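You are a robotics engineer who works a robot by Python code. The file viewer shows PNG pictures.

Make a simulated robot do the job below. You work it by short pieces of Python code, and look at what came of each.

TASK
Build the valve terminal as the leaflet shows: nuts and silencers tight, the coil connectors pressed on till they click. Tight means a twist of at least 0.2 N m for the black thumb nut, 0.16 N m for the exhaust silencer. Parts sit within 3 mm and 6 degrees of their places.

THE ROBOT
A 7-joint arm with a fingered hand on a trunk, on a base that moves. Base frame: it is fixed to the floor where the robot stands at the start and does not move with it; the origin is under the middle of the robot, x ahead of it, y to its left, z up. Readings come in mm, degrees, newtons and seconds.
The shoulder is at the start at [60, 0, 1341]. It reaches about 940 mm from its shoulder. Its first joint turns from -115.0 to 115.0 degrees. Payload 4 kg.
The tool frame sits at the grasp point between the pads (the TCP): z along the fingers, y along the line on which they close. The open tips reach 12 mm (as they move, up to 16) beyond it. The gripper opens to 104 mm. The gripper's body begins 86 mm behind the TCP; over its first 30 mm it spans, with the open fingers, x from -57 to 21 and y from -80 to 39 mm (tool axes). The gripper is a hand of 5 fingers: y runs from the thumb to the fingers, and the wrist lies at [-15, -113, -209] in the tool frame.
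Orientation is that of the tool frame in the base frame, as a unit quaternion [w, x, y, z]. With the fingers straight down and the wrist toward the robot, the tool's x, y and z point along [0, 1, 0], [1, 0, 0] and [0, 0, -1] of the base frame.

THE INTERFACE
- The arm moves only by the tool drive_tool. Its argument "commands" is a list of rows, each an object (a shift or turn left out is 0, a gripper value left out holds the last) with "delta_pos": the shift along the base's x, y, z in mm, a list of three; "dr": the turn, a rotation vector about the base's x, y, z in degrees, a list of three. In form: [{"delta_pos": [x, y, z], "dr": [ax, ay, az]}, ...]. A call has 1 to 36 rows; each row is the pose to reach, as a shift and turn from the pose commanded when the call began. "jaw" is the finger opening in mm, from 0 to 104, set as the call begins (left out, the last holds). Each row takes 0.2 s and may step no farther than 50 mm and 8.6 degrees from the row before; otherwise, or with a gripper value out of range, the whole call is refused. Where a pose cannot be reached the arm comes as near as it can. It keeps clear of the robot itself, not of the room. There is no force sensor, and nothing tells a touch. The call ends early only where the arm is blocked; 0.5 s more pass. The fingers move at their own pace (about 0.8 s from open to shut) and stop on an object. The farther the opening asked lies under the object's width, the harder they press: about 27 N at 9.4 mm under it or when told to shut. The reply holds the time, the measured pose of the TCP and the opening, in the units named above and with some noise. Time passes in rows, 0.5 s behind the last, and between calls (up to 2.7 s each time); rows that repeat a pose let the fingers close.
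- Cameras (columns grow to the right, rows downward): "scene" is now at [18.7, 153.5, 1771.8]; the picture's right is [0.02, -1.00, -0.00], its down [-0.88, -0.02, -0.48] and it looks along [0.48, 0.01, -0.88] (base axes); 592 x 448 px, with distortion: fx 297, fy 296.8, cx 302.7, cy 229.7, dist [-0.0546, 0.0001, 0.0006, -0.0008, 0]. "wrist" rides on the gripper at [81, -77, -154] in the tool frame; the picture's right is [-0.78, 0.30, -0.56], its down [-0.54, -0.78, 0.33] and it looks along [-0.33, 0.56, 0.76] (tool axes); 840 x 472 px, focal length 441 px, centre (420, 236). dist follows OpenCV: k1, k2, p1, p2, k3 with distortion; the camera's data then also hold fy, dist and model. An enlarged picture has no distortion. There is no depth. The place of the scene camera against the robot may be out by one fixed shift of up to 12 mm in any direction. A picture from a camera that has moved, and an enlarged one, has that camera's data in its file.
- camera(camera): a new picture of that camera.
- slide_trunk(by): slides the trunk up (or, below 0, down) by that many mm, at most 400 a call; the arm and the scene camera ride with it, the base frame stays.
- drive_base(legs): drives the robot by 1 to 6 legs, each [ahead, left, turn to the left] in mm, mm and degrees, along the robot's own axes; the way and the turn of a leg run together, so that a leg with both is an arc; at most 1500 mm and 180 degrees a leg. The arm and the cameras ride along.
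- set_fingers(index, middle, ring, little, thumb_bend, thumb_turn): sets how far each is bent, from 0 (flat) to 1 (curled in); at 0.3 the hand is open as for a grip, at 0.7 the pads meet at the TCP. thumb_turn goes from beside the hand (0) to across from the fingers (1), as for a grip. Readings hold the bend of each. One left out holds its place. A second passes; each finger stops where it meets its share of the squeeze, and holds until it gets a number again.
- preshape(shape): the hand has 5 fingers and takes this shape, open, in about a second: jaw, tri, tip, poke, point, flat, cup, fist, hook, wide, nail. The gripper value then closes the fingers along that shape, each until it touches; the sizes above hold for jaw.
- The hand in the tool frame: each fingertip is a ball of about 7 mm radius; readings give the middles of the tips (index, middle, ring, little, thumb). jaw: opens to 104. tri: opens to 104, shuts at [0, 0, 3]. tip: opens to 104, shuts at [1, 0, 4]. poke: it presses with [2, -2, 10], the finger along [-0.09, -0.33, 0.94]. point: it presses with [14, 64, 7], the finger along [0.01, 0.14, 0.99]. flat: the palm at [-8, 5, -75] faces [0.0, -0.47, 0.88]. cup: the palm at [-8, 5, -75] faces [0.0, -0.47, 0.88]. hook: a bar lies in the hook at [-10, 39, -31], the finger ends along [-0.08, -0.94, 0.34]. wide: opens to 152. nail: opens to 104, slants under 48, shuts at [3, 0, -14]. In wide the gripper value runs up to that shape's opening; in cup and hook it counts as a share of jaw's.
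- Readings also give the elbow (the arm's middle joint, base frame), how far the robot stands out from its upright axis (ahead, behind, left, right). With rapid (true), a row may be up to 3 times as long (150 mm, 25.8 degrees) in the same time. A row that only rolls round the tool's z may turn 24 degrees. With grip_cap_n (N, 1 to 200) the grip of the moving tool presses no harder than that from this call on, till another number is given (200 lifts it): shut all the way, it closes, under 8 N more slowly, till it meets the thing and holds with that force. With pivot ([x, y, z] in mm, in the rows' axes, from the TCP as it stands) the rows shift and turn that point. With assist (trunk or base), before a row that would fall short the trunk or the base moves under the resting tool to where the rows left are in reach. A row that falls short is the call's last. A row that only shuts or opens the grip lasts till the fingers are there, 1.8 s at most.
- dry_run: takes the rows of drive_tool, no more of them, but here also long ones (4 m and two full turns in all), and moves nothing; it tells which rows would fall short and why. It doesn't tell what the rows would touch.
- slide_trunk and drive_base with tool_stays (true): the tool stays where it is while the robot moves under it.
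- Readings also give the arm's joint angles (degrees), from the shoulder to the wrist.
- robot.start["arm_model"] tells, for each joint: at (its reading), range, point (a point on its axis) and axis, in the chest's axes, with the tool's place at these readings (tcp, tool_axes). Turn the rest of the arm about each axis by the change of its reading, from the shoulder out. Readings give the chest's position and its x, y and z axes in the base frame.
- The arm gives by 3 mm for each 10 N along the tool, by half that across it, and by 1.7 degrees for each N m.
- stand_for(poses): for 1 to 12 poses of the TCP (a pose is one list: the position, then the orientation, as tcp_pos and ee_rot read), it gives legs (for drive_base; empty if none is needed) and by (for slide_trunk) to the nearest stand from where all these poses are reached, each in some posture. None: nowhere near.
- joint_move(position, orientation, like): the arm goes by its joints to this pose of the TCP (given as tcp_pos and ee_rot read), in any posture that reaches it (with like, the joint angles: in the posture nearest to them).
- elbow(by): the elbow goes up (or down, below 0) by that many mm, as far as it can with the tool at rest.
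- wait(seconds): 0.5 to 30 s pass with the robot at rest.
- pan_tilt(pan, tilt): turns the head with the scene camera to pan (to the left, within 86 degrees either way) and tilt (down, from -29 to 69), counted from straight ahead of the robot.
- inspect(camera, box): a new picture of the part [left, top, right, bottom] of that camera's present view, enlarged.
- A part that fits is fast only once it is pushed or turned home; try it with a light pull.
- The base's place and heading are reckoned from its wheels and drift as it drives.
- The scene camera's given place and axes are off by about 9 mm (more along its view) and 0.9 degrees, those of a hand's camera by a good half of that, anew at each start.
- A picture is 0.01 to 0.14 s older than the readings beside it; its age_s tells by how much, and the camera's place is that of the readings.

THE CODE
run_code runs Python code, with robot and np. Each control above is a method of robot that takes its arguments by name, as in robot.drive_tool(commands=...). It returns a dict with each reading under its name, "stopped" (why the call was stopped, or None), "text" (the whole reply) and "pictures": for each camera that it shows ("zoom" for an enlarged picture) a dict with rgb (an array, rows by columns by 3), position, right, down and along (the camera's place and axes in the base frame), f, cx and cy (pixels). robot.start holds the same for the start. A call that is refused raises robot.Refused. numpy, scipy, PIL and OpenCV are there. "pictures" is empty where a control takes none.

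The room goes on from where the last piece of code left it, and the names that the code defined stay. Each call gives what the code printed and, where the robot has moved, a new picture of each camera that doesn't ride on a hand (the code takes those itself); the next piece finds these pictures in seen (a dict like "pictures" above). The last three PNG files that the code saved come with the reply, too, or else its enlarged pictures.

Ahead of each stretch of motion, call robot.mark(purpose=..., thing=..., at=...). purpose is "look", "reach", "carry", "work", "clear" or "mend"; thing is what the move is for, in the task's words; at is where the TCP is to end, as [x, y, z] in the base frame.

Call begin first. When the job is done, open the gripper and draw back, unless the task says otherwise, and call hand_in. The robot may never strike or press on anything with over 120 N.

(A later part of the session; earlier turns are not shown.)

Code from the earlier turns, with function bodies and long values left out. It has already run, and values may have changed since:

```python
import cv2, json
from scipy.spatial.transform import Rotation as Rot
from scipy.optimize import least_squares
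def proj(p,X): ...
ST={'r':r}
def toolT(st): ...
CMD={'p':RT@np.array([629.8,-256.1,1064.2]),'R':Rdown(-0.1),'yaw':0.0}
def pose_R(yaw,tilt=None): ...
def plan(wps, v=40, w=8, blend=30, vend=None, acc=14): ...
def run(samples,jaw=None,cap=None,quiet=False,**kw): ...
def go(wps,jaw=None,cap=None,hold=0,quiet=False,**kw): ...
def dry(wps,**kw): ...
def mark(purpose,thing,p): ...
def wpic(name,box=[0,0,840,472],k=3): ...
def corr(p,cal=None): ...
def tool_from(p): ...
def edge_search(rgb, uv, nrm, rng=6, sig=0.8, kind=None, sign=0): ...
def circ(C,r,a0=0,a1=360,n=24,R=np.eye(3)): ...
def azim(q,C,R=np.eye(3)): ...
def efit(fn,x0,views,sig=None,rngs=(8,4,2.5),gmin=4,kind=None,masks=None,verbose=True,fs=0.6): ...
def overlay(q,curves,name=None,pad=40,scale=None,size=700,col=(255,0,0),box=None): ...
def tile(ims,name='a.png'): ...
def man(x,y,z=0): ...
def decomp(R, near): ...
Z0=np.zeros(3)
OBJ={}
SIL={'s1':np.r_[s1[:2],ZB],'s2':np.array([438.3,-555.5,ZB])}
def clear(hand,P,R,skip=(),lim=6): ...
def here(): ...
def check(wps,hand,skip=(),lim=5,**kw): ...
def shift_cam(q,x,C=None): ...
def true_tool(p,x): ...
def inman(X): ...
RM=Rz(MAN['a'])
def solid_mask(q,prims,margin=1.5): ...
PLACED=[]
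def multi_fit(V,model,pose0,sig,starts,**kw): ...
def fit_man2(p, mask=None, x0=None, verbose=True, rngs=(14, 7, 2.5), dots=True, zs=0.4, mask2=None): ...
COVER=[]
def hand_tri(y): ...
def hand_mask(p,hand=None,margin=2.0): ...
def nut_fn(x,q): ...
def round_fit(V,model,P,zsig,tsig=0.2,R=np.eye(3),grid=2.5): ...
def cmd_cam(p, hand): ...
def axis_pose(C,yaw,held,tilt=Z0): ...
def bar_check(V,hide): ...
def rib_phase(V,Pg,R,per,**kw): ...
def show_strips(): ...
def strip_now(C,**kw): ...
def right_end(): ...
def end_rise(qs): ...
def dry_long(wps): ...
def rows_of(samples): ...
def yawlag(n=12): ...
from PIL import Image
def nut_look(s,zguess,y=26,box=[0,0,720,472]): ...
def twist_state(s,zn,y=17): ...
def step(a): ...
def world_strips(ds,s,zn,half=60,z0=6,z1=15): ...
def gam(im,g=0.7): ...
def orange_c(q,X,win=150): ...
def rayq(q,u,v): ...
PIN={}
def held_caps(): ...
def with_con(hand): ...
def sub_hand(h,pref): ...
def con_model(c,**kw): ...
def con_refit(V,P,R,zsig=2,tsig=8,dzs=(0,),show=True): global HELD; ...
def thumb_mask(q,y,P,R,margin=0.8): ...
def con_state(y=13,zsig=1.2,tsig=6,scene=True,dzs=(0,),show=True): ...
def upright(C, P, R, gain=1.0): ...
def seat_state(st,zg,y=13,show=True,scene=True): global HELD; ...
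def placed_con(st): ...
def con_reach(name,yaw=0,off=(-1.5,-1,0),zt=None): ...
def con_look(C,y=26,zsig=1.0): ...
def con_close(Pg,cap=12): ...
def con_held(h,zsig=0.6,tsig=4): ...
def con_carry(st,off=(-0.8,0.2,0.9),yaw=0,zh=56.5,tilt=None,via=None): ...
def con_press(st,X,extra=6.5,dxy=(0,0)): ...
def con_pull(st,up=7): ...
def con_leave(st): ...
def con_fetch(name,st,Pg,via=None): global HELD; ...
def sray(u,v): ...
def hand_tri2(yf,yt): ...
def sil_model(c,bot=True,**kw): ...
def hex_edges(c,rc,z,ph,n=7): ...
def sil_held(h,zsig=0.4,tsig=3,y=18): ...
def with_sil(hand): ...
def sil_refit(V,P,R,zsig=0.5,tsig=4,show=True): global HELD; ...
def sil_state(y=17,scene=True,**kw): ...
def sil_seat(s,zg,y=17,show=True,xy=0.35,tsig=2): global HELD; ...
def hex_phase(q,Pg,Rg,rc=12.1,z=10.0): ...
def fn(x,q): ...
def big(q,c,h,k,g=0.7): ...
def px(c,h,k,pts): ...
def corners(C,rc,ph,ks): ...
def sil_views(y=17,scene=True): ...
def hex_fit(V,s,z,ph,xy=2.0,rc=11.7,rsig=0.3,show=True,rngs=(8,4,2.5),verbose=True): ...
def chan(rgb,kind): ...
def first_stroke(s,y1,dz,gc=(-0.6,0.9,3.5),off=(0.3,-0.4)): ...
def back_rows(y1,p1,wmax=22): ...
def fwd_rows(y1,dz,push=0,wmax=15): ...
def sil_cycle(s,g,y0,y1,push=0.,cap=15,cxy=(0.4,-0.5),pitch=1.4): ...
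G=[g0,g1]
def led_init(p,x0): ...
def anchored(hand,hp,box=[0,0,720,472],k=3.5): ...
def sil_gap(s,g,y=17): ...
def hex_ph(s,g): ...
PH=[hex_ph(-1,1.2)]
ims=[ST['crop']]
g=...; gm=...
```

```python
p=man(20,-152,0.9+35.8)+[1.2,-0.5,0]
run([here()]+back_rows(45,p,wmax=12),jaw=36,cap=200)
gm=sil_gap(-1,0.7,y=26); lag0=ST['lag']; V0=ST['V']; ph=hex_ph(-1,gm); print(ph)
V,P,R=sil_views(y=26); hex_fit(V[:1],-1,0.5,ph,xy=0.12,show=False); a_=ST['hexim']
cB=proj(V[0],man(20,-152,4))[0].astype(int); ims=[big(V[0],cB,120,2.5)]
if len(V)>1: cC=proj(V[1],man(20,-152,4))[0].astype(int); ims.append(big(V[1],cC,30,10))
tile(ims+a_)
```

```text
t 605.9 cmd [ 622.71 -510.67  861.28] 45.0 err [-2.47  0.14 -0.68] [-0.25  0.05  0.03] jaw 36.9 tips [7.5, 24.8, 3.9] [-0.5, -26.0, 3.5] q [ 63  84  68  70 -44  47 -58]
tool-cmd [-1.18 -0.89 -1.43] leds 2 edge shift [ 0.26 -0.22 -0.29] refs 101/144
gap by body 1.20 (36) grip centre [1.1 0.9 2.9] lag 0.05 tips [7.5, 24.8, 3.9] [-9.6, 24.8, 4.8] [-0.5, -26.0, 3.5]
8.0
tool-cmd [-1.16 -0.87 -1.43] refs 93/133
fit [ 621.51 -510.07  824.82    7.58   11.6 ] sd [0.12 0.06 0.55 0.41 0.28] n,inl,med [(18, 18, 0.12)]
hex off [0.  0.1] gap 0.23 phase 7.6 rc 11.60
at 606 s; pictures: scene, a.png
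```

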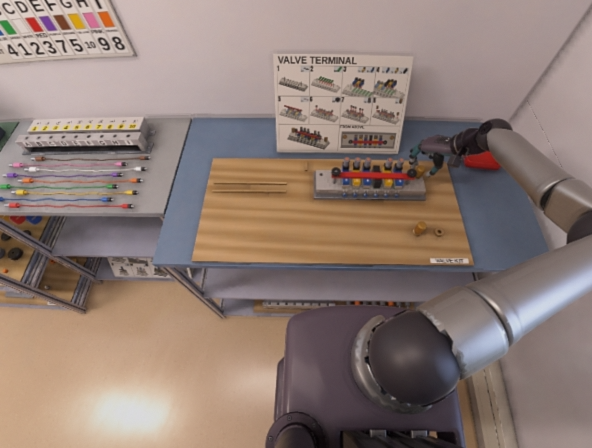

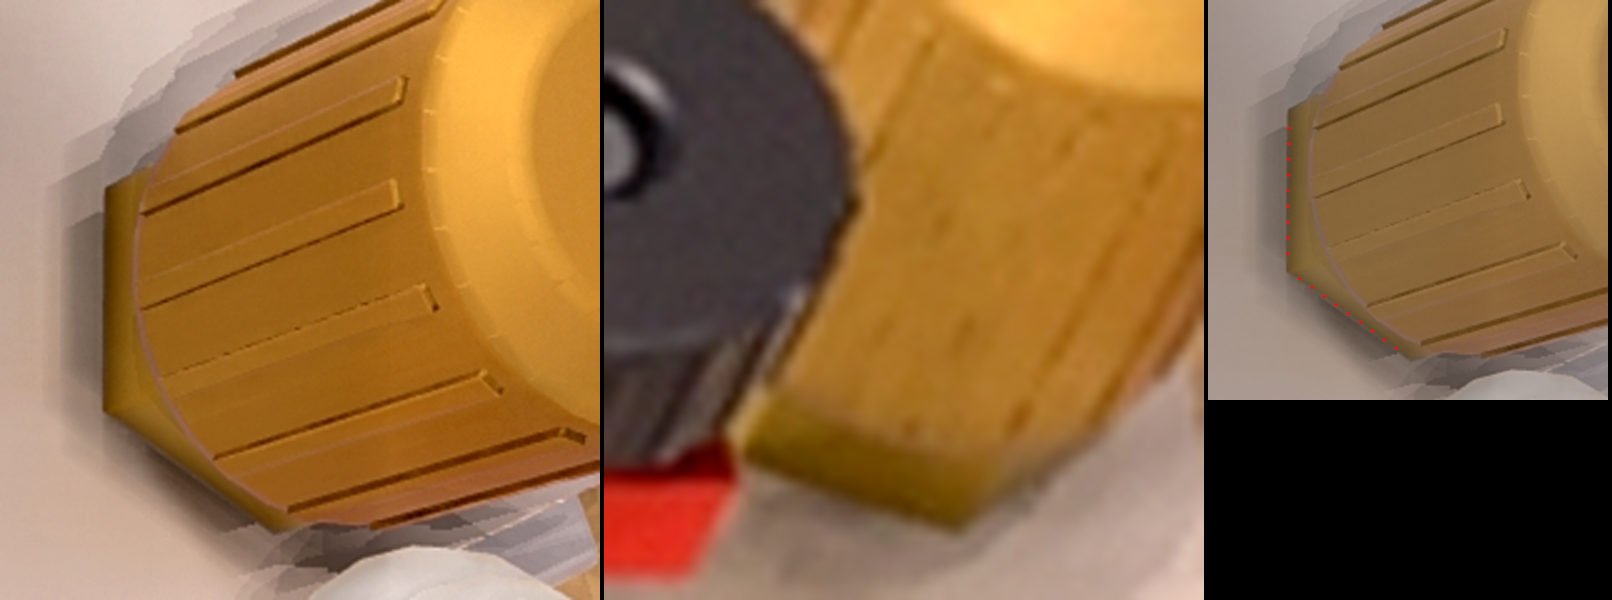

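```python
def sil_twist(s,ph,y=17):
    sil_gap(s,1.0,y=y); X,ph=hex_fit(ST['V'],s,0.2,ph,xy=0.12,rc=11.6,rsig=0.1,show=False,verbose=False,rngs=(10,5,2.5)); return ph
ph=7.6; TS_=[(lag0,ph)]; ims=[]
mark('work','exhaust silencer',CMD['p'])
h=here()+np.r_[0.3,0.9,0,0,0,0,0]
run([h]*4+[h+np.r_[0,0,0,-a,0,0,0] for a in(4,9,15,20)],jaw=0,cap=18)
ph=sil_twist(-1,ph-3); TS_.append((ST['lag'],ph)); ims.append(ST['hexim'][0]); print(TS_); tile(ims+[ST['crop']])
```

```text
t 609.0 cmd [ 623.01 -509.77  861.28] 25.0 err [-0.43  0.39 -1.88] [0.   0.   0.24] jaw 14.8 tips [9.0, 14.1, 4.1] [-3.9, -18.0, 1.9] q [ 63  75  59  80 -46  29 -33]
tool-cmd [-0.74 -0.36 -1.63] leds 2 edge shift [ 0.21 -0.17 -0.6 ] refs 95/173
gap by body 0.70 (24) grip centre [ 0.3 -0.7  3.2] lag 0.22 tips [9.0, 14.1, 4.1] [-6.9, 13.7, 4.3] [-3.9, -18.0, 1.9]
hex off [0.01 0.08] gap 0.33 phase 7.6 rc 11.74
[(np.float64(0.05224278823465056), 7.6), (np.float64(0.2248626788559207), np.float64(7.579586770390168))]
at 609 s; pictures: scene, a.png
```

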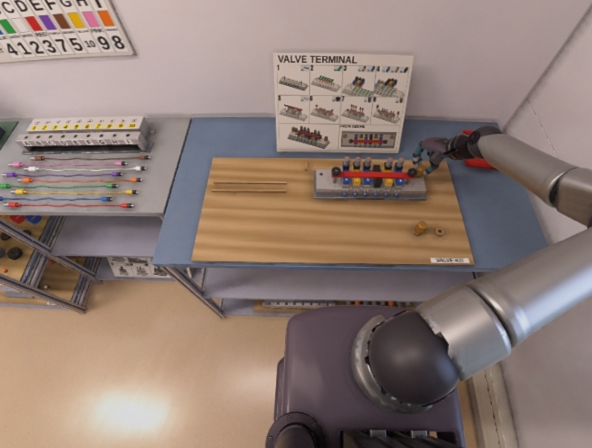

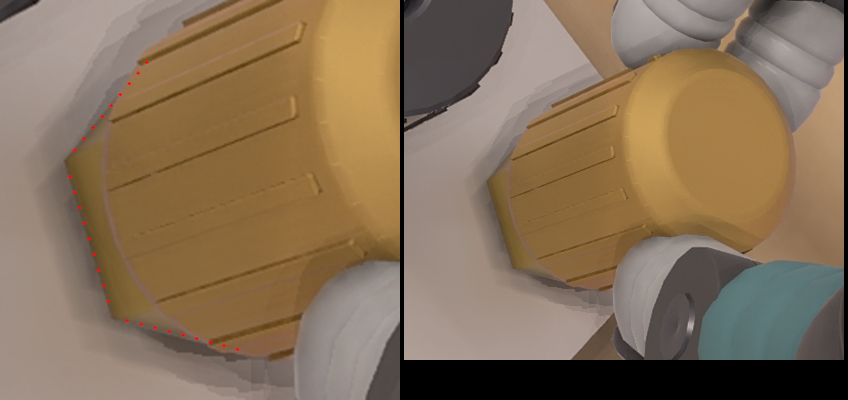

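```python
h=here(); run([h+np.r_[0,0,0,-a,0,0,0] for a in(0,4,8)],jaw=0,cap=21)
ph=sil_twist(-1,ph-1); TS_.append((ST['lag'],ph)); ims.append(ST['hexim'][0]); Pa,Ra=ST['PR']
mark('clear','exhaust silencer',CMD['p']); run([here()]*2,jaw=37,cap=200)
ph=sil_twist(-1,ph,y=26); TS_.append((ST['lag'],ph)); ims.append(ST['hexim'][0]); Pb,Rb=ST['PR']
print(np.round(TS_,2),'spring back',np.degrees(Rot.from_matrix(Ra@Rb.T).as_rotvec()),Rb.T@(Pa-Pb)); tile(ims)
```

```text
t 610.3 cmd [ 623.01 -509.77  861.28] 17.0 err [-1.05 -2.16 -2.18] [ 0.07 -0.09  0.37] jaw 14.2 tips [8.8, 13.7, 4.3] [-2.9, -16.7, 1.9] q [ 60  70  52  83 -46  22 -22]
tool-cmd [-0.32 -2.45 -1.44] leds 2 edge shift [ 0.07 -0.26 -0.38] refs 101/177
gap by body 0.81 (25) grip centre [ 2.4 -0.6  3.2] lag 0.28 tips [8.8, 13.7, 4.3] [-10.3, 11.0, 3.0] [-2.9, -16.7, 1.9]
hex off [-0.02  0.  ] gap 0.38 phase 6.9 rc 11.74
t 611.9 cmd [ 623.01 -509.77  861.28] 17.0 err [-1.4  -0.42 -2.08] [0.   0.   0.01] jaw 37.6 tips [8.9, 26.7, 3.7] [0.2, -27.6, 2.9] q [ 60  70  52  84 -46  21 -21]
tool-cmd [-0.68 -0.24 -1.36] leds 2 edge shift [ 0.03 -0.1  -0.26] refs 111/184
gap by body 1.06 (29) grip centre [ 0.3 -0.9  3.1] lag 0.02 tips [8.9, 26.7, 3.7] [-8.0, 25.1, 4.3] [0.2, -27.6, 2.9]
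hex off [0.01 0.05] gap 0.35 phase 7.0 rc 11.73
[[0.05 7.6 ]
 [0.22 7.58]
 [0.28 6.86]
 [0.02 7.01]] spring back [ 0.02 -0.09  0.26] [-2.22 -0.31  0.08]
at 612 s; pictures: scene, a.png
```

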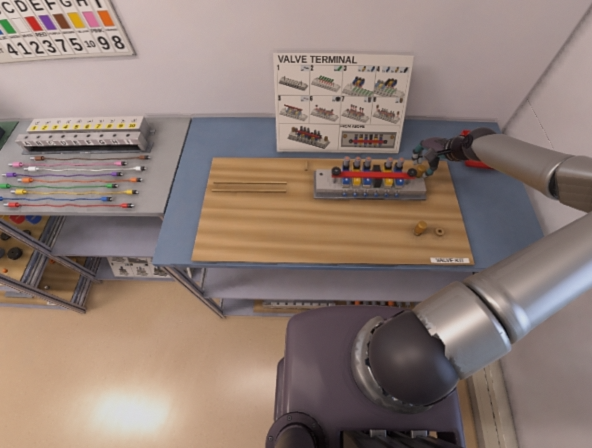

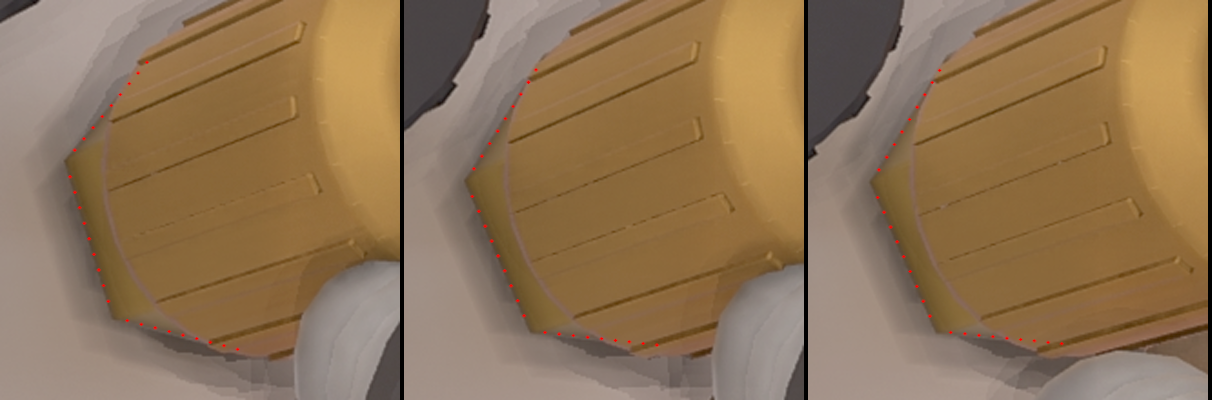

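```python
mark('work','exhaust silencer',CMD['p'])
h=here()+np.r_[-0.5,0,0,0,0,0,0]
run([h]*4+[h+np.r_[0,0,0,-a,0,0,0] for a in(4,10,16,20)],jaw=0,cap=25)
ph=sil_twist(-1,ph-2); TS_.append((ST['lag'],ph)); ims=[ST['crop']]; Pa,Ra=ST['PR']; print(np.round(TS_,2)); tile(ims+ST['hexim'])
```

```text
t 614.7 cmd [ 622.51 -509.77  861.28] -3.0 err [-2.47  0.65 -1.78] [-0.05  0.1   0.01] jaw 13.8 tips [9.7, 11.8, 4.1] [-4.5, -17.1, 2.3] q [ 42  56  25  90 -40   4   8]
tool-cmd [-1.2  -0.33 -1.87] leds 2 edge shift [ 0.21 -0.19 -0.68] refs 83/163
gap by body 0.73 (14) grip centre [-0.1  0.2  2.9] lag -0.09 tips [9.7, 11.8, 4.1] [-9.0, 13.7, 4.4] [-4.5, -17.1, 2.3]
hex off [0. 0.] gap 0.20 phase 5.0 rc 11.60
[[ 0.05  7.6 ]
 [ 0.22  7.58]
 [ 0.28  6.86]
 [ 0.02  7.01]
 [-0.09  5.01]]
at 615 s; pictures: scene, a.png
```

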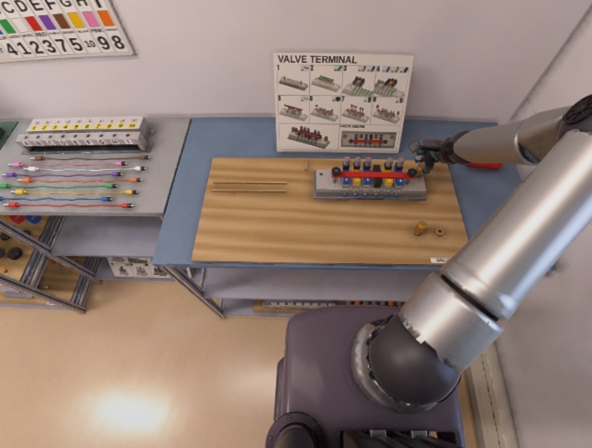

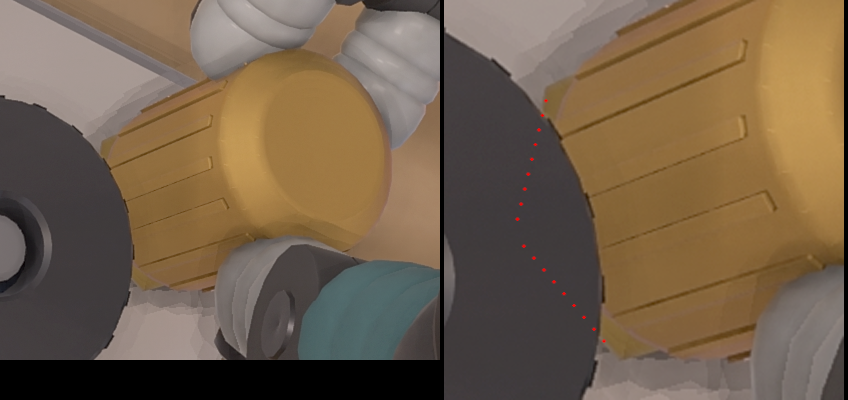

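```python
def sil_strips(Vs,s,half=70,am=None):
    C=man(20,152*s,0); a=[azim(V[0],C) for V in Vs]; am=a[0]+0.5*((a[-1]-a[0]+180)%360-180) if am is None else am; out=[]
    for V in Vs:
        q=V[0]; th=np.radians(np.arange(am-half,am+half,0.125)); zs=np.linspace(36,9,110)
        X=C+np.stack([12.5*np.cos(th)[None,:]+0*zs[:,None],12.5*np.sin(th)[None,:]+0*zs[:,None],zs[:,None]+0*th[None,:]],-1)
        uv=proj(q,X.reshape(-1,3)).reshape(len(zs),len(th),2).astype(np.float32); im=cv2.remap(q['rgb'],uv[...,0],uv[...,1],cv2.INTER_CUBIC).astype(float)
        im=(np.clip((im/255)**0.7*1.9-0.2,0,1)*255).astype(np.uint8).copy(); im[-6:,::40]=255; out.append(np.pad(im,((0,3),(0,0),(0,0))))
    Image.fromarray(np.vstack(out)).save('a.png')
V1=ST['V']; sil_strips([V0,V1],-1)
```

```text
at 615 s; pictures: a.png
```

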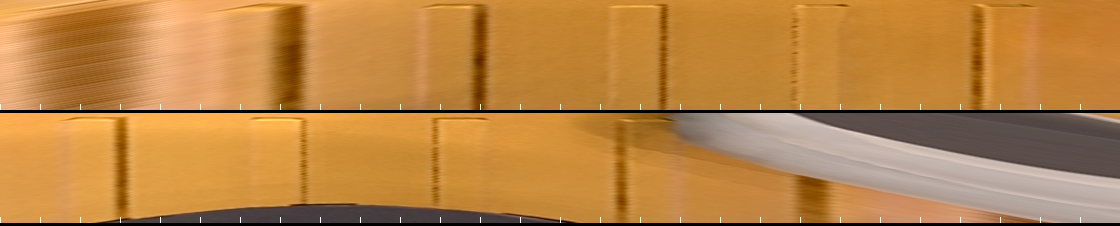

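```python
h=here(); run([h+np.r_[0,0,0,-a,0,0,0] for a in(4,8)])
sil_gap(-1,1.0); V2=ST['V']; Pa,Ra=ST['PR']; ra=toolT(ST['r'])[1]
mark('clear','exhaust silencer',CMD['p']); run([here()]*2,jaw=37,cap=200)
sil_gap(-1,1.0,y=26); V3=ST['V']; Pb,Rb=ST['PR']; rb=toolT(ST['r'])[1]
print('spring back',np.degrees(Rot.from_matrix(Ra@Rb.T).as_rotvec()),Rb.T@(Pa-Pb)); sil_strips([V0,V1,V2,V3],-1)
```

```text
t 616.3 cmd [ 622.51 -509.77  861.28] -11.0 err [-1.28  0.86 -3.18] [0.06 0.15 0.32] jaw 13.8 tips [9.7, 11.8, 4.1] [-4.5, -17.1, 2.3] q [ 33  53  13  92 -34   0  16]
tool-cmd [-1.17  0.71 -2.57] leds 2 edge shift [ 0.33 -0.17 -1.31] refs 88/146
gap by body 0.28 (12) grip centre [-1.   0.4  2.6] lag 0.27 tips [9.7, 11.8, 4.1] [-12.6, 12.7, 2.7] [-4.5, -17.1, 2.3]
t 618.0 cmd [ 622.51 -509.77  861.28] -11.0 err [-1.81  0.95  0.02] [-0.05  0.1  -0.1 ] jaw 36.3 tips [8.8, 24.4, 4.2] [-1.4, -26.7, 2.7] q [ 32  53  13  92 -33   0  17]
tool-cmd [-1.14  0.52 -1.06] leds 2 edge shift [-0.21 -0.1  -0.08] refs 86/149
gap by body 0.83 (26) grip centre [-0.7  0.3  3.6] lag -0.14 tips [8.8, 24.4, 4.2] [-9.6, 25.4, 4.1] [-1.4, -26.7, 2.7]
spring back [ 0.15 -0.07  0.41] [ 0.18 -0.07  1.51]
at 618 s; pictures: scene, a.png
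```

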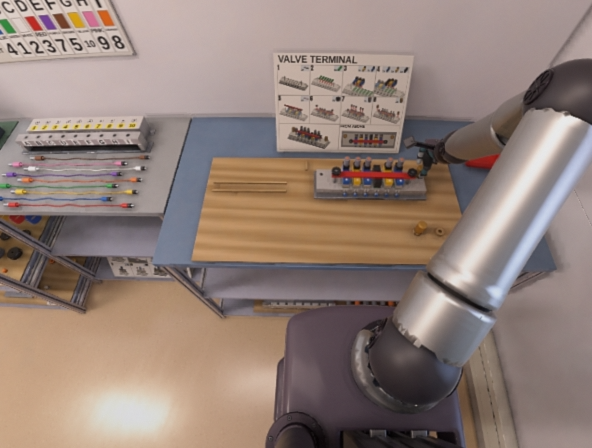

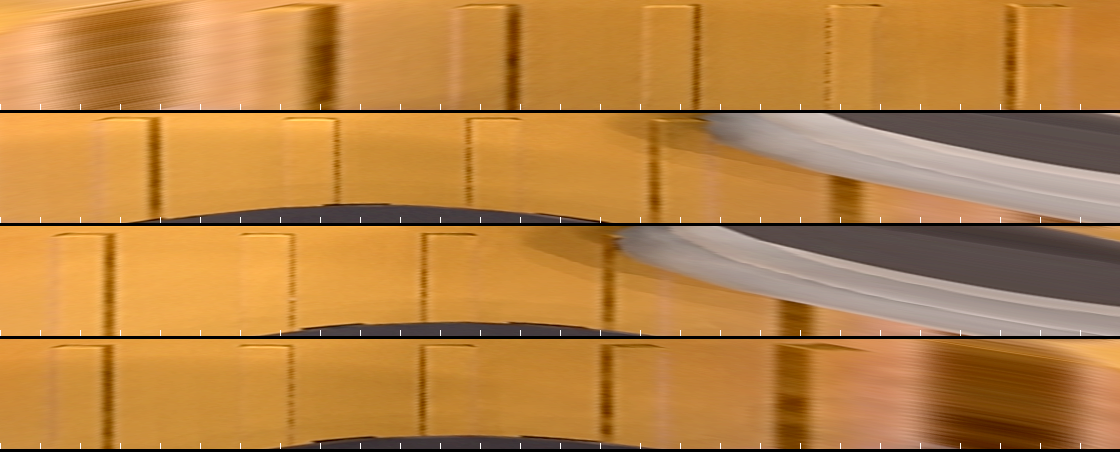

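```python
pr=('cyl',man(20,-152,20),0,(13,20.3)); OBJ['sR']=[pr]; COVER.append(pr); OBJ['cup']=[('cyl',SIL['s2']+[0,0,5],0,(13,5))]
for y in(25,20,15,-80,-85,-90): print(y,[clear(hd,man(20,152,35.5),pose_R(y),['man'],10) for hd in(hand_tri2(25.5,29),hand_tri2(15,21))])
TS=np.array([-2.2,-2.5,0]); HS=np.array([1.0,-0.5,46.2]); yaw=15
g=(SIL['s1']+[1.0,-0.3,0.8]-pose_R(yaw,TS)@HS,yaw,TS)
wps=[(CMD['p']+[0,0,40],CMD['yaw'],Z0),(np.r_[g[0][:2]+[20,-3],898],yaw,TS),(g[0]+[0,0,28],yaw,TS),g]
print(dry(wps)[:100]); c=check(wps,hand_tri2(26.5,29),skip=['s1'],lim=8); assert c>4
mark('reach','exhaust silencer',g[0]); go(wps)
pS=wpic('tmp',[200,160,560,472],k=3.5); qS2=cmd_cam(pS,hand_tri(26.5)); qS2['mask']=thumb_mask(qS2,27,CMD['p'],CMD['R'],1.5)
Pg,Rg=round_fit([qS2],sil_model,SIL['s1']+[1.0,-0.3,0.8],0.3,grid=2.5); print(Pg,CMD['R'].T@(Pg-CMD['p'])); tile(ST['dbgs'])
```

```text
25 [[('bar', 'thD', 7.6), ('nL', 'thP', 3.0)], [('nL', 'thP', 4.8)]]
20 [[('nL', 'thP', 5.8)], [('nL', 'thP', 7.2)]]
15 [[('nL', 'thP', 8.8)], [('nL', 'thP', 9.7)]]
-80 [[('nL', 'rinP', 7.7)], [('nL', 'rinP', 7.7)]]
-85 [[('bar', 'midD', 9.6), ('nL', 'midM', 5.2)], [('bar', 'midD', 9.7), ('nL', 'midM', 5.6)]]
-90 [[('bar', 'midD', 7.2), ('nL', 'midM', 1.9)], [('bar', 'midM', 7.4), ('nL', 'midM', 2.9)]]
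every row is in reach

rows 9 clearance {('sR', 'thD'): (7.1, (623, -510, 865, -11))}
t 620.3 cmd [ 436.41 -489.15  835.78] 15.0 err [-2.55  0.07 -1.48] [-0.07  0.18 -0.25] jaw 36.3 tips [8.8, 24.4, 4.2] [-1.4, -26.7, 2.7] q [ 66  52  29 120 -55 -14 -10]
mfit [ 0.19 -0.06 -0.31  0.04 -0.07  0.  ] sd [0.16 0.12 0.21 0.17 0.18 0.01] inl ['48/48'] med 0.118
[ 438.45 -490.78  788.9 ] [-0.05 -0.25 46.96]
at 620 s; pictures: scene, a.png
```

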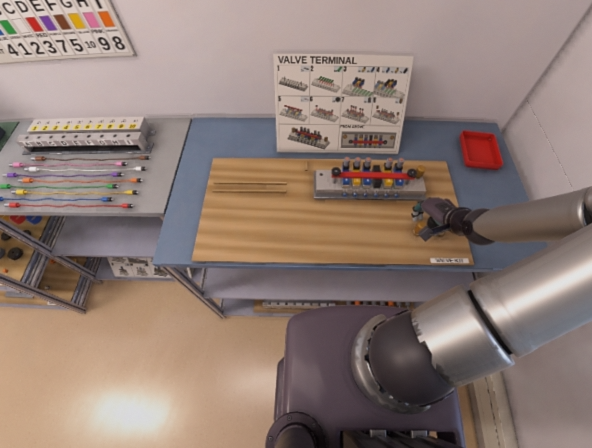

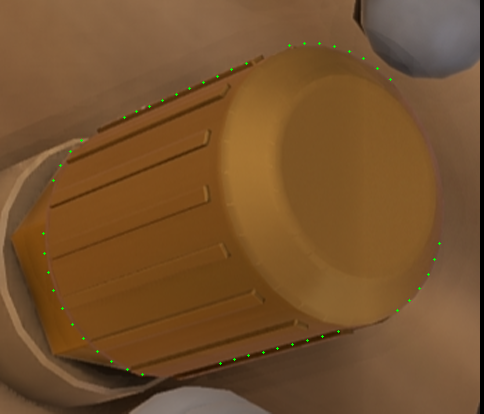

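```python
Pg=np.array([438.1,-490.4,789.6]); tgt=Pg-CMD['R']@HS
run([np.r_[tgt,CMD['yaw'],CMD['tilt']]]*6,jaw=0,cap=14)
HELD=sil_held((HS.copy(),CMD['R'].T)); d0=ST['dbgs']; tile(d0); assert abs(HELD[0][2]-46.3)<1.5 and np.hypot(*HELD[0][:2])<4
del OBJ['s1']; yaw=16
tgt=axis_pose(man(20,152,0.5)+[0.2,-0.4,1.0],yaw,HELD,TS); p0=CMD['p']
wps=[(p0+[0,0,36],15,TS),(np.array([530,-215,tgt[0][2]+24]),yaw,TS),(tgt[0]+[0,0,22],yaw,TS),tgt]
print(dry(wps)[:80]); c=check(wps,with_sil(hand_tri2(15,21)),lim=9,v=34,acc=10)
```

```text
t 623.0 cmd [ 436.61 -489.75  835.78] 15.0 err [-1.54 -1.   -0.28] [-0.24  0.2  -0.15] jaw 16.5 tips [9.2, 15.8, 4.8] [-0.4, -16.0, 2.8] q [ 66  52  29 120 -55 -14 -10]
mfit [ 0.05  0.03  0.3   0.24  0.35 -0.  ] sd [0.18 0.21 0.36 0.49 0.48 0.01] inl ['41/41'] med 0.057
held [ 1.11  0.94 46.88] tilt [-2.73 -0.07] [[9.2, 15.8, 4.8], [-9.1, 15.5, 4.5], [-25.0, -5.4, -64.8], [-36.3, -4.5, -71.1], [-0.4, -16.0, 2.8]]
every row is in reach

rows 16 clearance {('man', 'sil'): (1.3, (616, -206, 873, 16))}
at 623 s; pictures: scene, a.png
```

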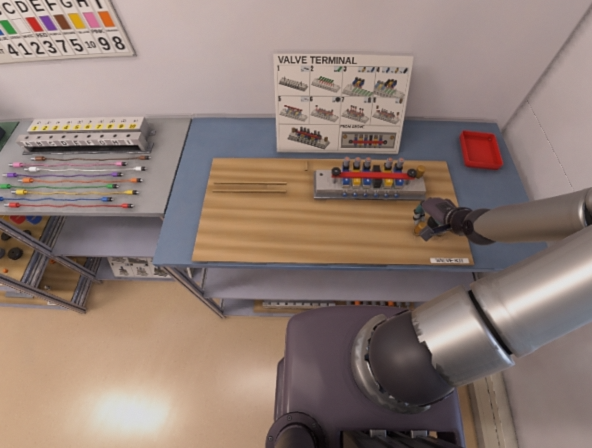

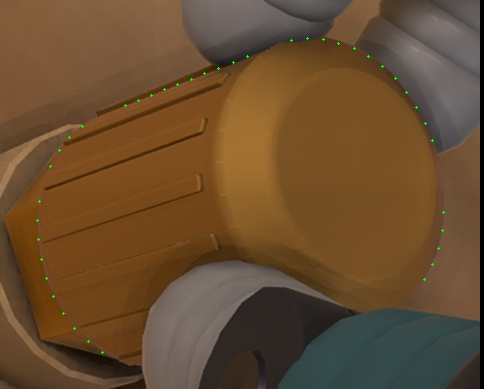

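```python
T2=np.array([-0.8,-2.6,0]); HELD=(np.array([1.4,0.5,46.3]),HELD[1])
tgt=axis_pose(man(20,152,0.0)+[0.2,-0.4,1.0],yaw,HELD,T2)
wps=[(p0+[0,0,36],15,TS),(np.array([530,-215,tgt[0][2]+24]),yaw,T2),(tgt[0]+[0,0,22],yaw,T2),tgt]
mark('carry','exhaust silencer',tgt[0]+[0,0,-9]); run(plan(wps,v=34,acc=10))
V,P,R=sil_views(); P,R,X=sil_refit(V[:1],P,R,zsig=0.3,show=False); d=ST['dbgs']; Pg,Rg=ST['con']; print('hex centre',inman(Pg+Rg@[0,0,11]))
cB=proj(V[0],man(20,152,8))[0].astype(int); ims=[ST['im_w'],big(V[0],cB,120,2)]
if len(V)>1: cC=proj(V[1],man(20,152,8))[0].astype(int); ims.append(big(V[1],cC,40,6))
tile(ims)
```

```text
t 627.2 cmd [ 617.98 -206.22  871.89] 16.0 err [-0.36  0.52 -1.19] [-0.02  0.15 -0.27] jaw 16.5 tips [9.0, 14.3, 4.3] [-0.4, -16.0, 2.8] q [ -6  48   4  99   2  -5 -11]
tool-cmd [ 0.83  0.23 -1.11] refs 23/24
mfit [ 0.05  0.02  0.01  0.04 -0.11 -0.  ] sd [0.2  0.17 0.29 0.37 0.46 0.01] inl ['41/41'] med 0.094
part [ 22.24 151.96  -0.06] lean [-2.34 -0.48] held [ 1.26  1.69 46.27] [-2.5  -1.56]
hex centre [ 21.79 151.86  10.93]
at 627 s; pictures: scene, a.png
```

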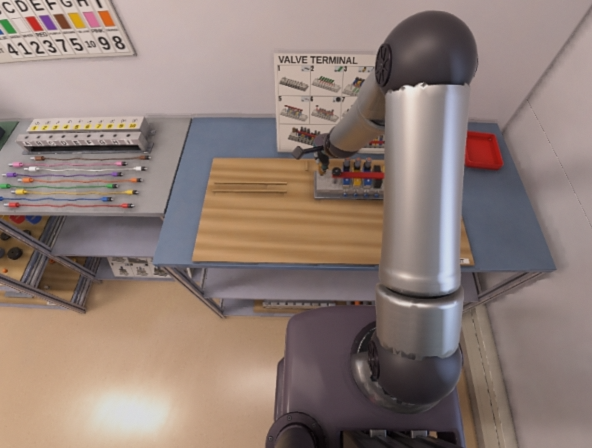

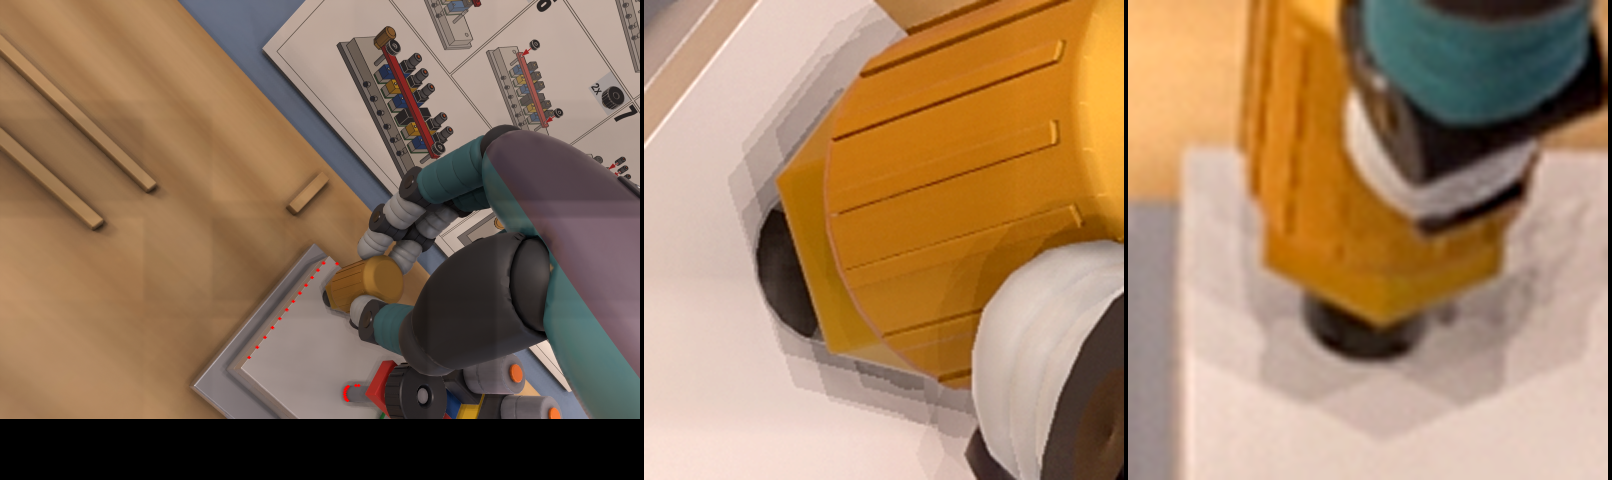

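```python
def port_anchor(q,s,extra=()):
    C=man(20,152*s,0); a=azim(q,C)
    def fn(x,q_): return [k+np.r_[x,0] for k in [circ(C,5.55,a-55,a+55,14)]]
    x=efit(fn,[0,0],[dict(q,mask=None)],sig=[1,1],rngs=(6,3,2.5),verbose=False); return x
for q in V: print('port seen at',port_anchor(q,1))
ph=hex_ph(1,11); print(ph)
uB=px(cB,120,2,[(777-644,183),(829-644,352),(940-644,388)]); uC=px(cC,40,6,[(1263-1128,266),(1378-1128,327),(1499-1128,274)])
sB=least_squares(lambda x:np.r_[(proj(V[0],corners(x[:3],x[4],x[3],(0,1)))-uB[:2]).ravel()/1.0,(proj(V[1],corners(x[:3],x[4],x[3],(0,1,2)))-uC).ravel()/0.7,(x[4]-11.65)/0.15],np.r_[man(21,152,11),115,11.7]); print(inman(sB.x[:3]),sB.x[3:],sB.fun.round(1))
X,ph=hex_fit(V,1,11,sB.x[3],rc=11.65,rsig=0.1,show=False); tile(ST['hexim'])
```

```text
port seen at [-0.21  0.04]
port seen at [-0.54  0.04]
0.0
[ 21.46 151.24  10.44] [118.45  11.66] [-0.3  0.1 -0.6 -0.   0.6 -0.5  0.7 -1.2  0.2 -0.1  0. ]
fit [ 621.37 -207.1   834.11  119.36   11.77] sd [0.19 0.11 0.32 0.37 0.06] n,inl,med [(25, 24, 0.19), (18, 13, 0.23)]
hex off [ 2.28 -0.94] gap 9.52 phase 119.4 rc 11.77
at 627 s; pictures: a.png
```

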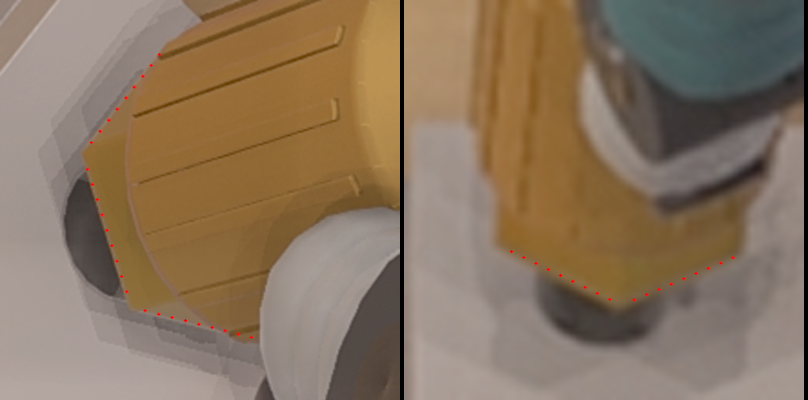

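```python
ST['con']=(Pg,Rg); w=upright(man(19.8,152.55,-1.8),P,R,gain=0.7); print(w)
e=np.r_[w[0],w[1],w[2]]; h=here(); L=e[2]-864.1
run([h+(e-h)*0.55,e]+[e+np.r_[0,0,-L*u,0,0,0,0] for u in (0.12,0.32,0.56,0.8,1.0)])
V,P,R=sil_views(); X,ph=hex_fit(V,1,3.8,119,rc=11.7,rsig=0.1,show=False); a_=ST['hexim']; hex_fit(V[:1],1,3.8,119,xy=0.15,rc=11.7,rsig=0.1,show=False); tile(a_)
```

```text
(array([ 616.86, -205.37,  870.2 ]), np.float64(16.03708615685667), array([ 0.87, -2.49,  0.  ]))
t 628.8 cmd [ 616.86 -205.37  864.1 ] 16.0 err [-2.25  0.67 -0.3 ] [-0.4  -0.15  0.21] jaw 16.7 tips [9.0, 14.3, 4.3] [-0.4, -16.0, 2.8] q [ -6  49   4  98   2  -4 -11]
tool-cmd [0.51 0.18 0.5 ] refs 21/25
fit [ 618.9  -206.2   829.05  119.76   11.71] sd [0.16 0.1  0.29 0.37 0.05] n,inl,med [(25, 25, 0.08), (18, 18, 0.07)]
hex off [-0.17 -0.02] gap 4.47 phase 119.8 rc 11.71
fit [ 619.02 -206.27  828.84  119.76   11.72] sd [0.12 0.08 0.26 0.38 0.05] n,inl,med [(25, 25, 0.06)]
hex off [-0.06 -0.09] gap 4.26 phase 119.8 rc 11.72
at 629 s; pictures: scene, a.png
```

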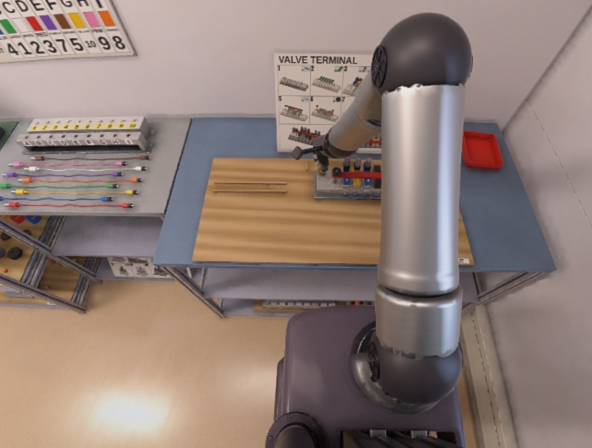

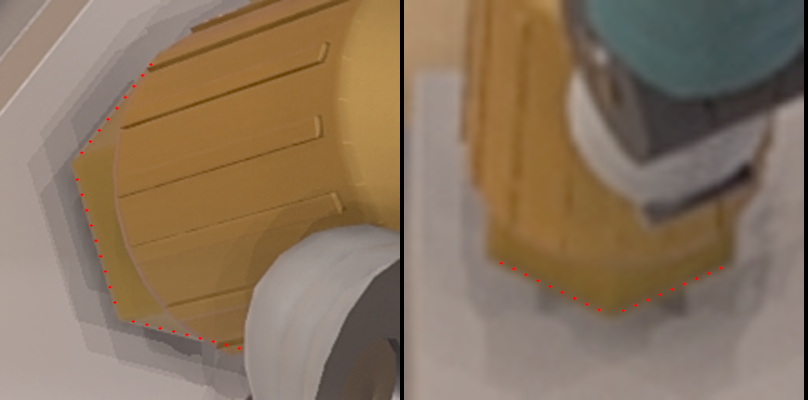

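```python
S=first_stroke(1,-82,0.6,gc=(-0.6,0.7,3.5),off=(-0.9,-0.3)); print(len(S),S[2],S[-1]); c=min(min([c[2] for c in clear(hand_tri2(15,20),x[:3],pose_R(x[3],x[4:]),[],12)]+[12]) for x in S); print(c); assert c>4
mark('work','exhaust silencer',S[-1][:3]); run(S)
def left_gap(g,ph,y=17):
    gb=sil_gap(1,g+0.9,y=y); X,ph=hex_fit(ST['V'],1,g,ph,xy=0.12,rc=11.7,rsig=0.05,show=False,verbose=False,rngs=(12,6,2.5)); return gb,X[2],ph
gb,gh,ph=left_gap(4.0,119.8-93); tile([ST['im_w'],ST['crop']]+ST['hexim'])
```

```text
14 [ 617.54 -205.72  863.93   -0.95    0.87   -2.49    0.  ] [ 618.83 -205.74  863.5   -82.      0.87   -2.49    0.  ]
8.0
t 632.2 cmd [ 618.83 -205.74  863.5 ] -82.0 err [0.17 0.37 0.8 ] [ 0.11 -0.14  0.21] jaw 16.5 tips [8.6, 13.3, 3.2] [-0.4, -16.0, 2.8] q [-54  83 -68  69  37  66  83]
tool-cmd [ 5.35 14.54 -2.58] leds 1 edge shift [ 0.65 -0.17  0.56] refs 38/74
gap by body 6.84 (4) grip centre [-7.2 14.1 -1.6] lag 0.26 tips [8.6, 13.3, 3.2] [-9.1, 15.5, 4.5] [-0.4, -16.0, 2.8]
hex off [-0.    0.01] gap 2.30 phase 16.1 rc 11.70
at 632 s; pictures: scene, a.png
```

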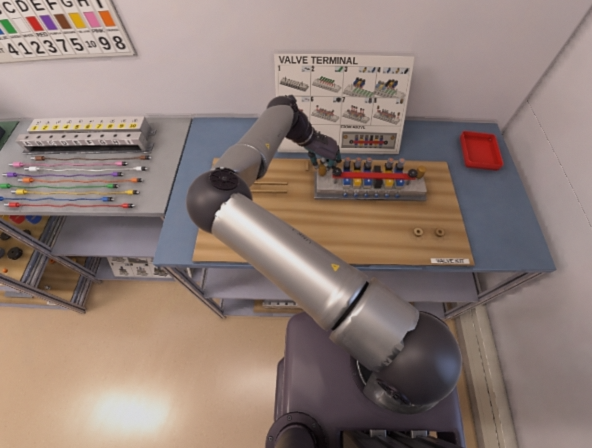

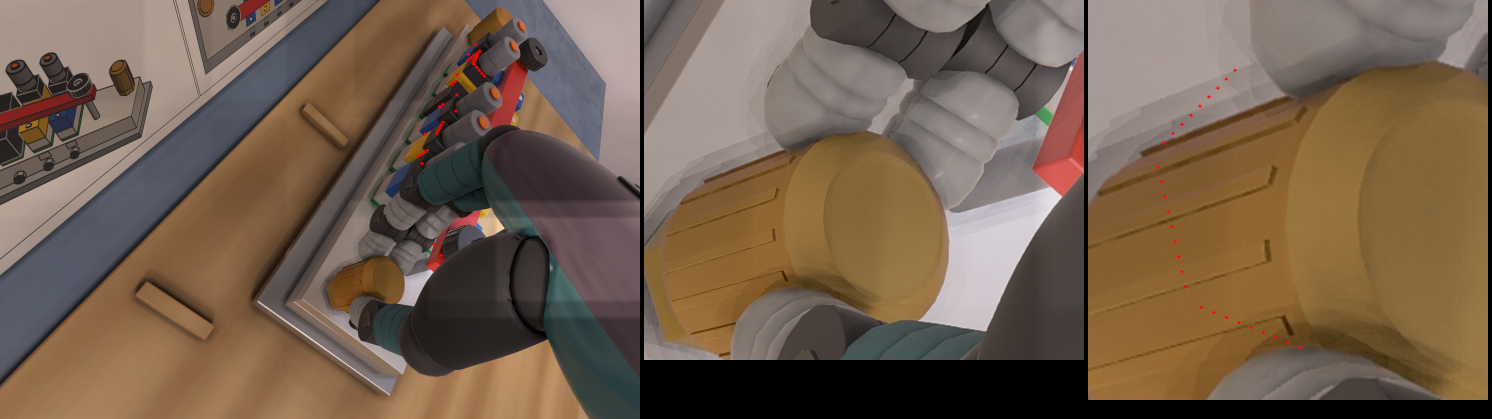

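```python
led_init_old=led_init
def led_init(p,x0): return x0,0
gb,gh,ph=left_gap(4.0,119.8-93); tile([ST['im_w'],ST['crop']]+ST['hexim'])
```

```text
tool-cmd [1.82 0.74 0.84] leds 0 edge shift [1.92 0.73 0.84] refs 98/160
gap by body 4.26 (25) grip centre [-1.5  1.   4.4] lag 0.35 tips [8.6, 13.3, 3.2] [-9.1, 15.5, 4.5] [-0.4, -16.0, 2.8]
hex off [-0.01  0.03] gap 4.12 phase 21.8 rc 11.72
at 632 s; pictures: a.png
```

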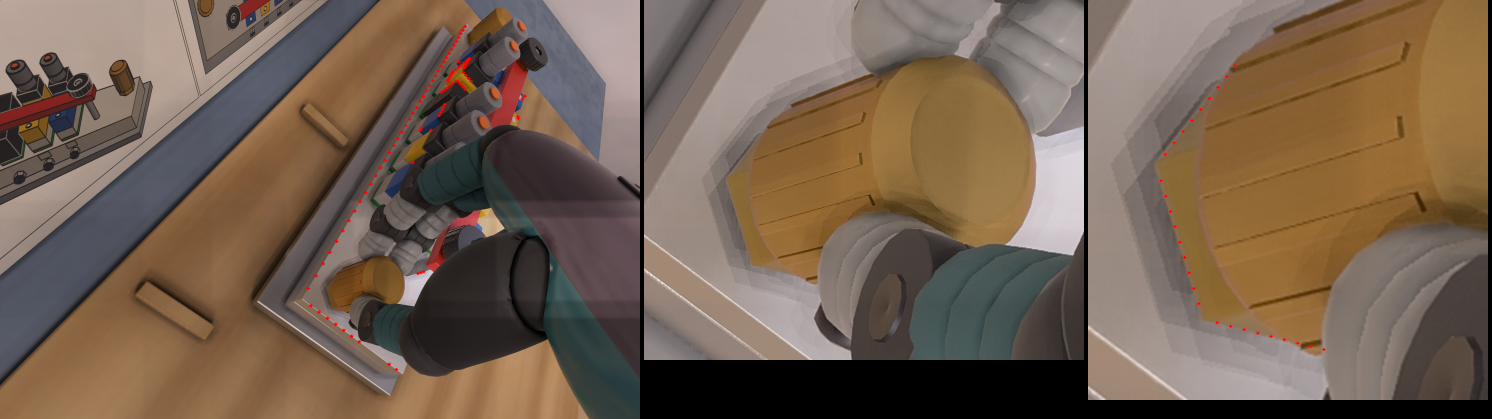

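```python
GL=[(gb,gh,ph)]; g=4.05; TOT=98; ims=[]
def left_cycle(push,y1=-82):
    global g,ph,TOT
    r=sil_cycle(1,g+0.9,16,y1,push=push,cxy=(-1.1,-0.5),pitch=1.3); ex=16-y1-8; g_=g-1.3*ex/360
    gb=sil_gap(1,g_+0.6); p0=hex_ph(1,g_); X,p1=hex_fit(ST['V'],1,g_,p0,xy=0.12,rc=11.7,rsig=0.05,show=False,verbose=False,rngs=(10,5,2.5))
    d=ex+((ph-p1-ex+30)%60-30); TOT+=d; ph=p1; GL.append((gb,X[2],p1)); print('turned %.0f total %.0f'%(d,TOT)); ims.append(ST['hexim'][0]); tile(ims[-4:])
    assert abs(X[2]-g_)<0.9; g=0.4*X[2]+0.6*g_; return r,d
for i in range(4): r,d=left_cycle(1.4 if i==0 else 0.8 if i==1 else 0.3)
print(np.round(GL,2),g)
```

```text
t 639.4 cmd [ 617.98 -206.68  863.78] -82.0 err [-2.47  0.39 -0.28] [ 0.11 -0.02 -0.04] jaw 17.3 tips [8.6, 15.0, 4.1] [-1.1, -16.6, 2.7] q [-56  85 -70  71  40  64  84]
tool-cmd [ 0.37  1.07 -0.61] leds 0 edge shift [ 0.52  1.07 -0.65] refs 102/169
gap by body 4.17 (23) grip centre [0.7 0.6 3.2] lag 0.03 tips [8.6, 15.0, 4.1] [-9.9, 13.5, 3.7] [-1.1, -16.6, 2.7]
hex off [-0.01  0.01] gap 3.76 phase 46.0 rc 11.70
turned 96 total 194
t 646.2 cmd [ 617.98 -206.68  864.07] -82.0 err [-0.58  0.41 -1.07] [ 0.11 -0.02  0.07] jaw 18.1 tips [9.5, 13.7, 4.5] [-2.1, -17.1, 2.5] q [-56  85 -71  71  40  64  83]
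tool-cmd [ 1.16  0.81 -0.48] leds 0 edge shift [ 1.09  0.82 -0.47] refs 103/174
gap by body 3.55 (28) grip centre [-0.3  0.3  4.3] lag 0.14 tips [9.5, 13.7, 4.5] [-10.3, 13.7, 3.8] [-2.1, -17.1, 2.5]
hex off [-0.04  0.05] gap 3.59 phase 13.4 rc 11.72
turned 93 total 286
t 653.1 cmd [ 617.98 -206.68  864.31] -82.0 err [-0.82  0.79 -1.41] [ 0.2  -0.16 -0.15] jaw 16.1 tips [7.6, 14.6, 4.4] [-1.7, -16.9, 2.7] q [-56  85 -71  71  41  65  83]
tool-cmd [ 0.96  0.77 -0.75] leds 0 edge shift [ 0.93  0.77 -0.76] refs 101/173
gap by body 3.36 (29) grip centre [0.  0.2 4.4] lag -0.10 tips [7.6, 14.6, 4.4] [-8.7, 13.8, 4.4] [-1.7, -16.9, 2.7]
hex off [-0.03  0.03] gap 3.15 phase 41.8 rc 11.70
turned 92 total 378
t 660.0 cmd [ 617.98 -206.68  863.98] -82.0 err [-1.35  0.88 -2.28] [ 0.34 -0.07  0.07] jaw 17.2 tips [9.1, 15.4, 3.5] [-1.0, -16.7, 2.9] q [-56  86 -72  71  42  65  82]
tool-cmd [ 0.56  1.08 -1.34] leds 0 edge shift [ 0.61  1.08 -1.37] refs 110/174
gap by body 3.24 (29) grip centre [0.6 0.6 3.6] lag 0.04 tips [9.1, 15.4, 3.5] [-9.0, 15.7, 2.8] [-1.0, -16.7, 2.9]
hex off [-0.04  0.04] gap 2.73 phase 9.9 rc 11.70
turned 92 total 470
[[ 4.26  4.12 21.84]
 [ 4.17  3.76 45.97]
 [ 3.55  3.59 13.36]
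 [ 3.36  3.15 41.8 ]
 [ 3.24  2.73  9.85]] 2.7900033173503473
at 660 s; pictures: scene, a.png
```

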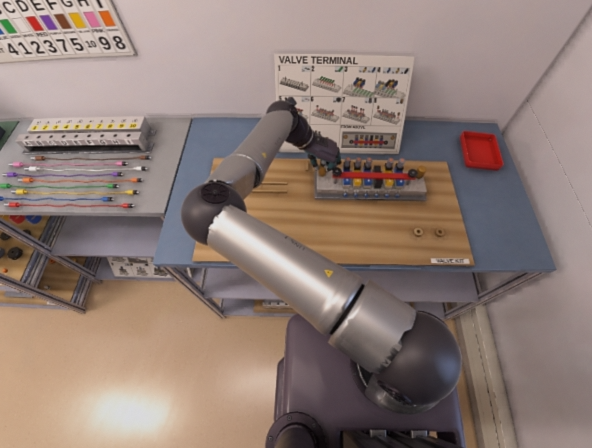

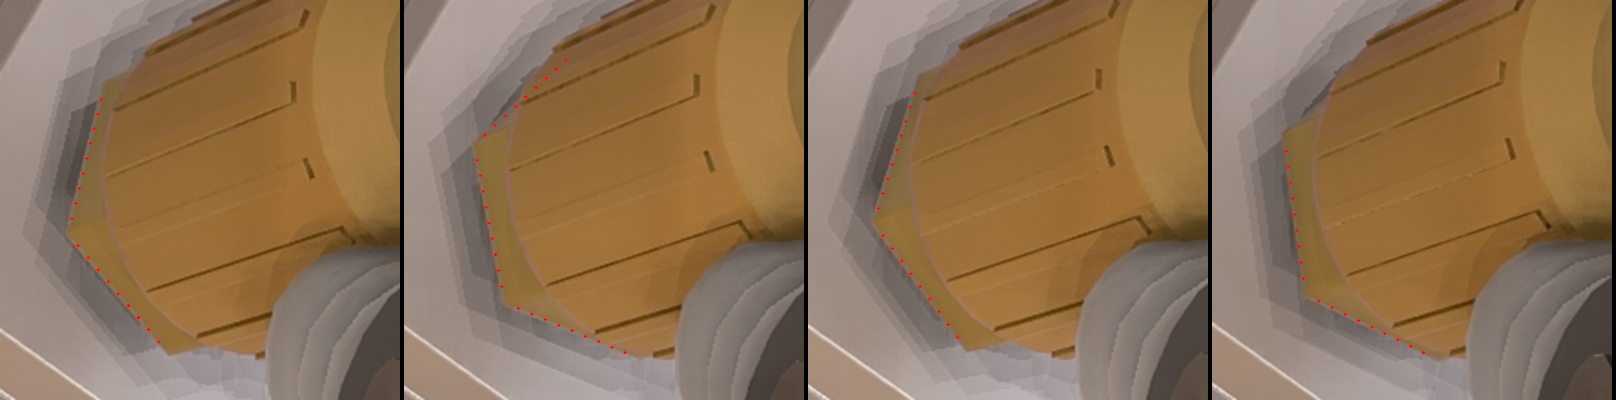

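```python
for i in range(5):
    r,d=left_cycle(0.3)
    if r['fingertips'][4][0]<-3 or d<75: print('stalled?'); break
print(np.round(GL,2),g)
```

```text
t 666.8 cmd [ 617.98 -206.68  863.62] -82.0 err [-2.76 -0.49 -2.52] [-0.11  0.02 -0.04] jaw 17.2 tips [9.0, 15.0, 4.3] [-1.3, -17.2, 2.6] q [-57  87 -73  71  43  66  82]
tool-cmd [ 0.15  1.02 -1.31] leds 0 edge shift [ 0.08  1.02 -1.31] refs 105/172
gap by body 2.62 (30) grip centre [0.8 0.5 3.9] lag 0.05 tips [9.0, 15.0, 4.3] [-9.0, 14.1, 2.6] [-1.3, -17.2, 2.6]
hex off [-0.05  0.04] gap 2.46 phase 42.4 rc 11.70
turned 87 total 557
t 673.8 cmd [ 617.98 -206.68  863.29] -82.0 err [-1.26  0.83 -1.59] [ 0.    0.   -0.15] jaw 16.5 tips [10.0, 14.3, 4.2] [-1.4, -16.7, 2.5] q [-56  86 -72  71  42  65  83]
tool-cmd [ 1.3   0.77 -0.46] leds 0 edge shift [ 1.47  0.75 -0.48] refs 101/171
gap by body 3.04 (23) grip centre [-0.   0.1  4. ] lag -0.09 tips [10.0, 14.3, 4.2] [-8.1, 15.0, 4.2] [-1.4, -16.7, 2.5]
hex off [-0.03  0.03] gap 2.19 phase 5.4 rc 11.70
turned 97 total 654
t 681.1 cmd [ 617.98 -206.68  862.99] -82.0 err [-0.89  0.48 -1.69] [ 0.07 -0.25 -0.04] jaw 14.8 tips [9.2, 13.2, 4.0] [-1.4, -17.9, 2.0] q [-56  86 -72  71  41  65  83]
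tool-cmd [ 1.68  0.39 -0.49] leds 0 edge shift [ 1.89  0.38 -0.54] refs 106/175
gap by body 2.40 (21) grip centre [-0.5 -0.2  4.3] lag -0.07 tips [9.2, 13.2, 4.0] [-8.4, 14.4, 5.3] [-1.4, -17.9, 2.0]
hex off [ 0.03 -0.02] gap 1.81 phase 29.7 rc 11.70
turned 96 total 750
t 688.0 cmd [ 617.98 -206.68  862.65] -82.0 err [-1.73  0.06 -1.55] [ 0.09 -0.14 -0.15] jaw 15.7 tips [9.5, 13.4, 5.1] [-1.9, -16.4, 3.2] q [-57  87 -73  71  43  66  82]
tool-cmd [ 0.49  0.95 -0.96] leds 0 edge shift [ 0.38  0.96 -0.96] refs 107/169
gap by body 1.87 (24) grip centre [0.7 0.4 4. ] lag -0.18 tips [9.5, 13.4, 5.1] [-8.4, 13.0, 3.7] [-1.9, -16.4, 3.2]
hex off [-0.04  0.03] gap 1.41 phase 55.6 rc 11.70
turned 94 total 844
t 695.4 cmd [ 617.98 -206.68  862.29] -82.0 err [-2.75 -0.26 -1.89] [ 0.11 -0.02  0.22] jaw 16.7 tips [8.8, 14.1, 3.8] [-1.0, -16.9, 1.7] q [-57  86 -73  71  43  65  82]
tool-cmd [ 0.47  0.7  -0.54] leds 0 edge shift [ 0.21  0.71 -0.48] refs 101/173
gap by body 1.49 (31) grip centre [0.5 0.1 4.5] lag 0.24 tips [8.8, 14.1, 3.8] [-8.9, 14.5, 3.1] [-1.0, -16.9, 1.7]
hex off [-0.02  0.06] gap 1.30 phase 21.1 rc 11.76
turned 95 total 939
[[ 4.26  4.12 21.84]
 [ 4.17  3.76 45.97]
 [ 3.55  3.59 13.36]
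 [ 3.36  3.15 41.8 ]
 [ 3.24  2.73  9.85]
 [ 2.62  2.46 42.37]
 [ 3.04  2.19  5.37]
 [ 2.4   1.81 29.72]
 [ 1.87  1.41 55.57]
 [ 1.49  1.3  21.06]] 1.2041968545516366
at 695 s; pictures: scene, a.png
```

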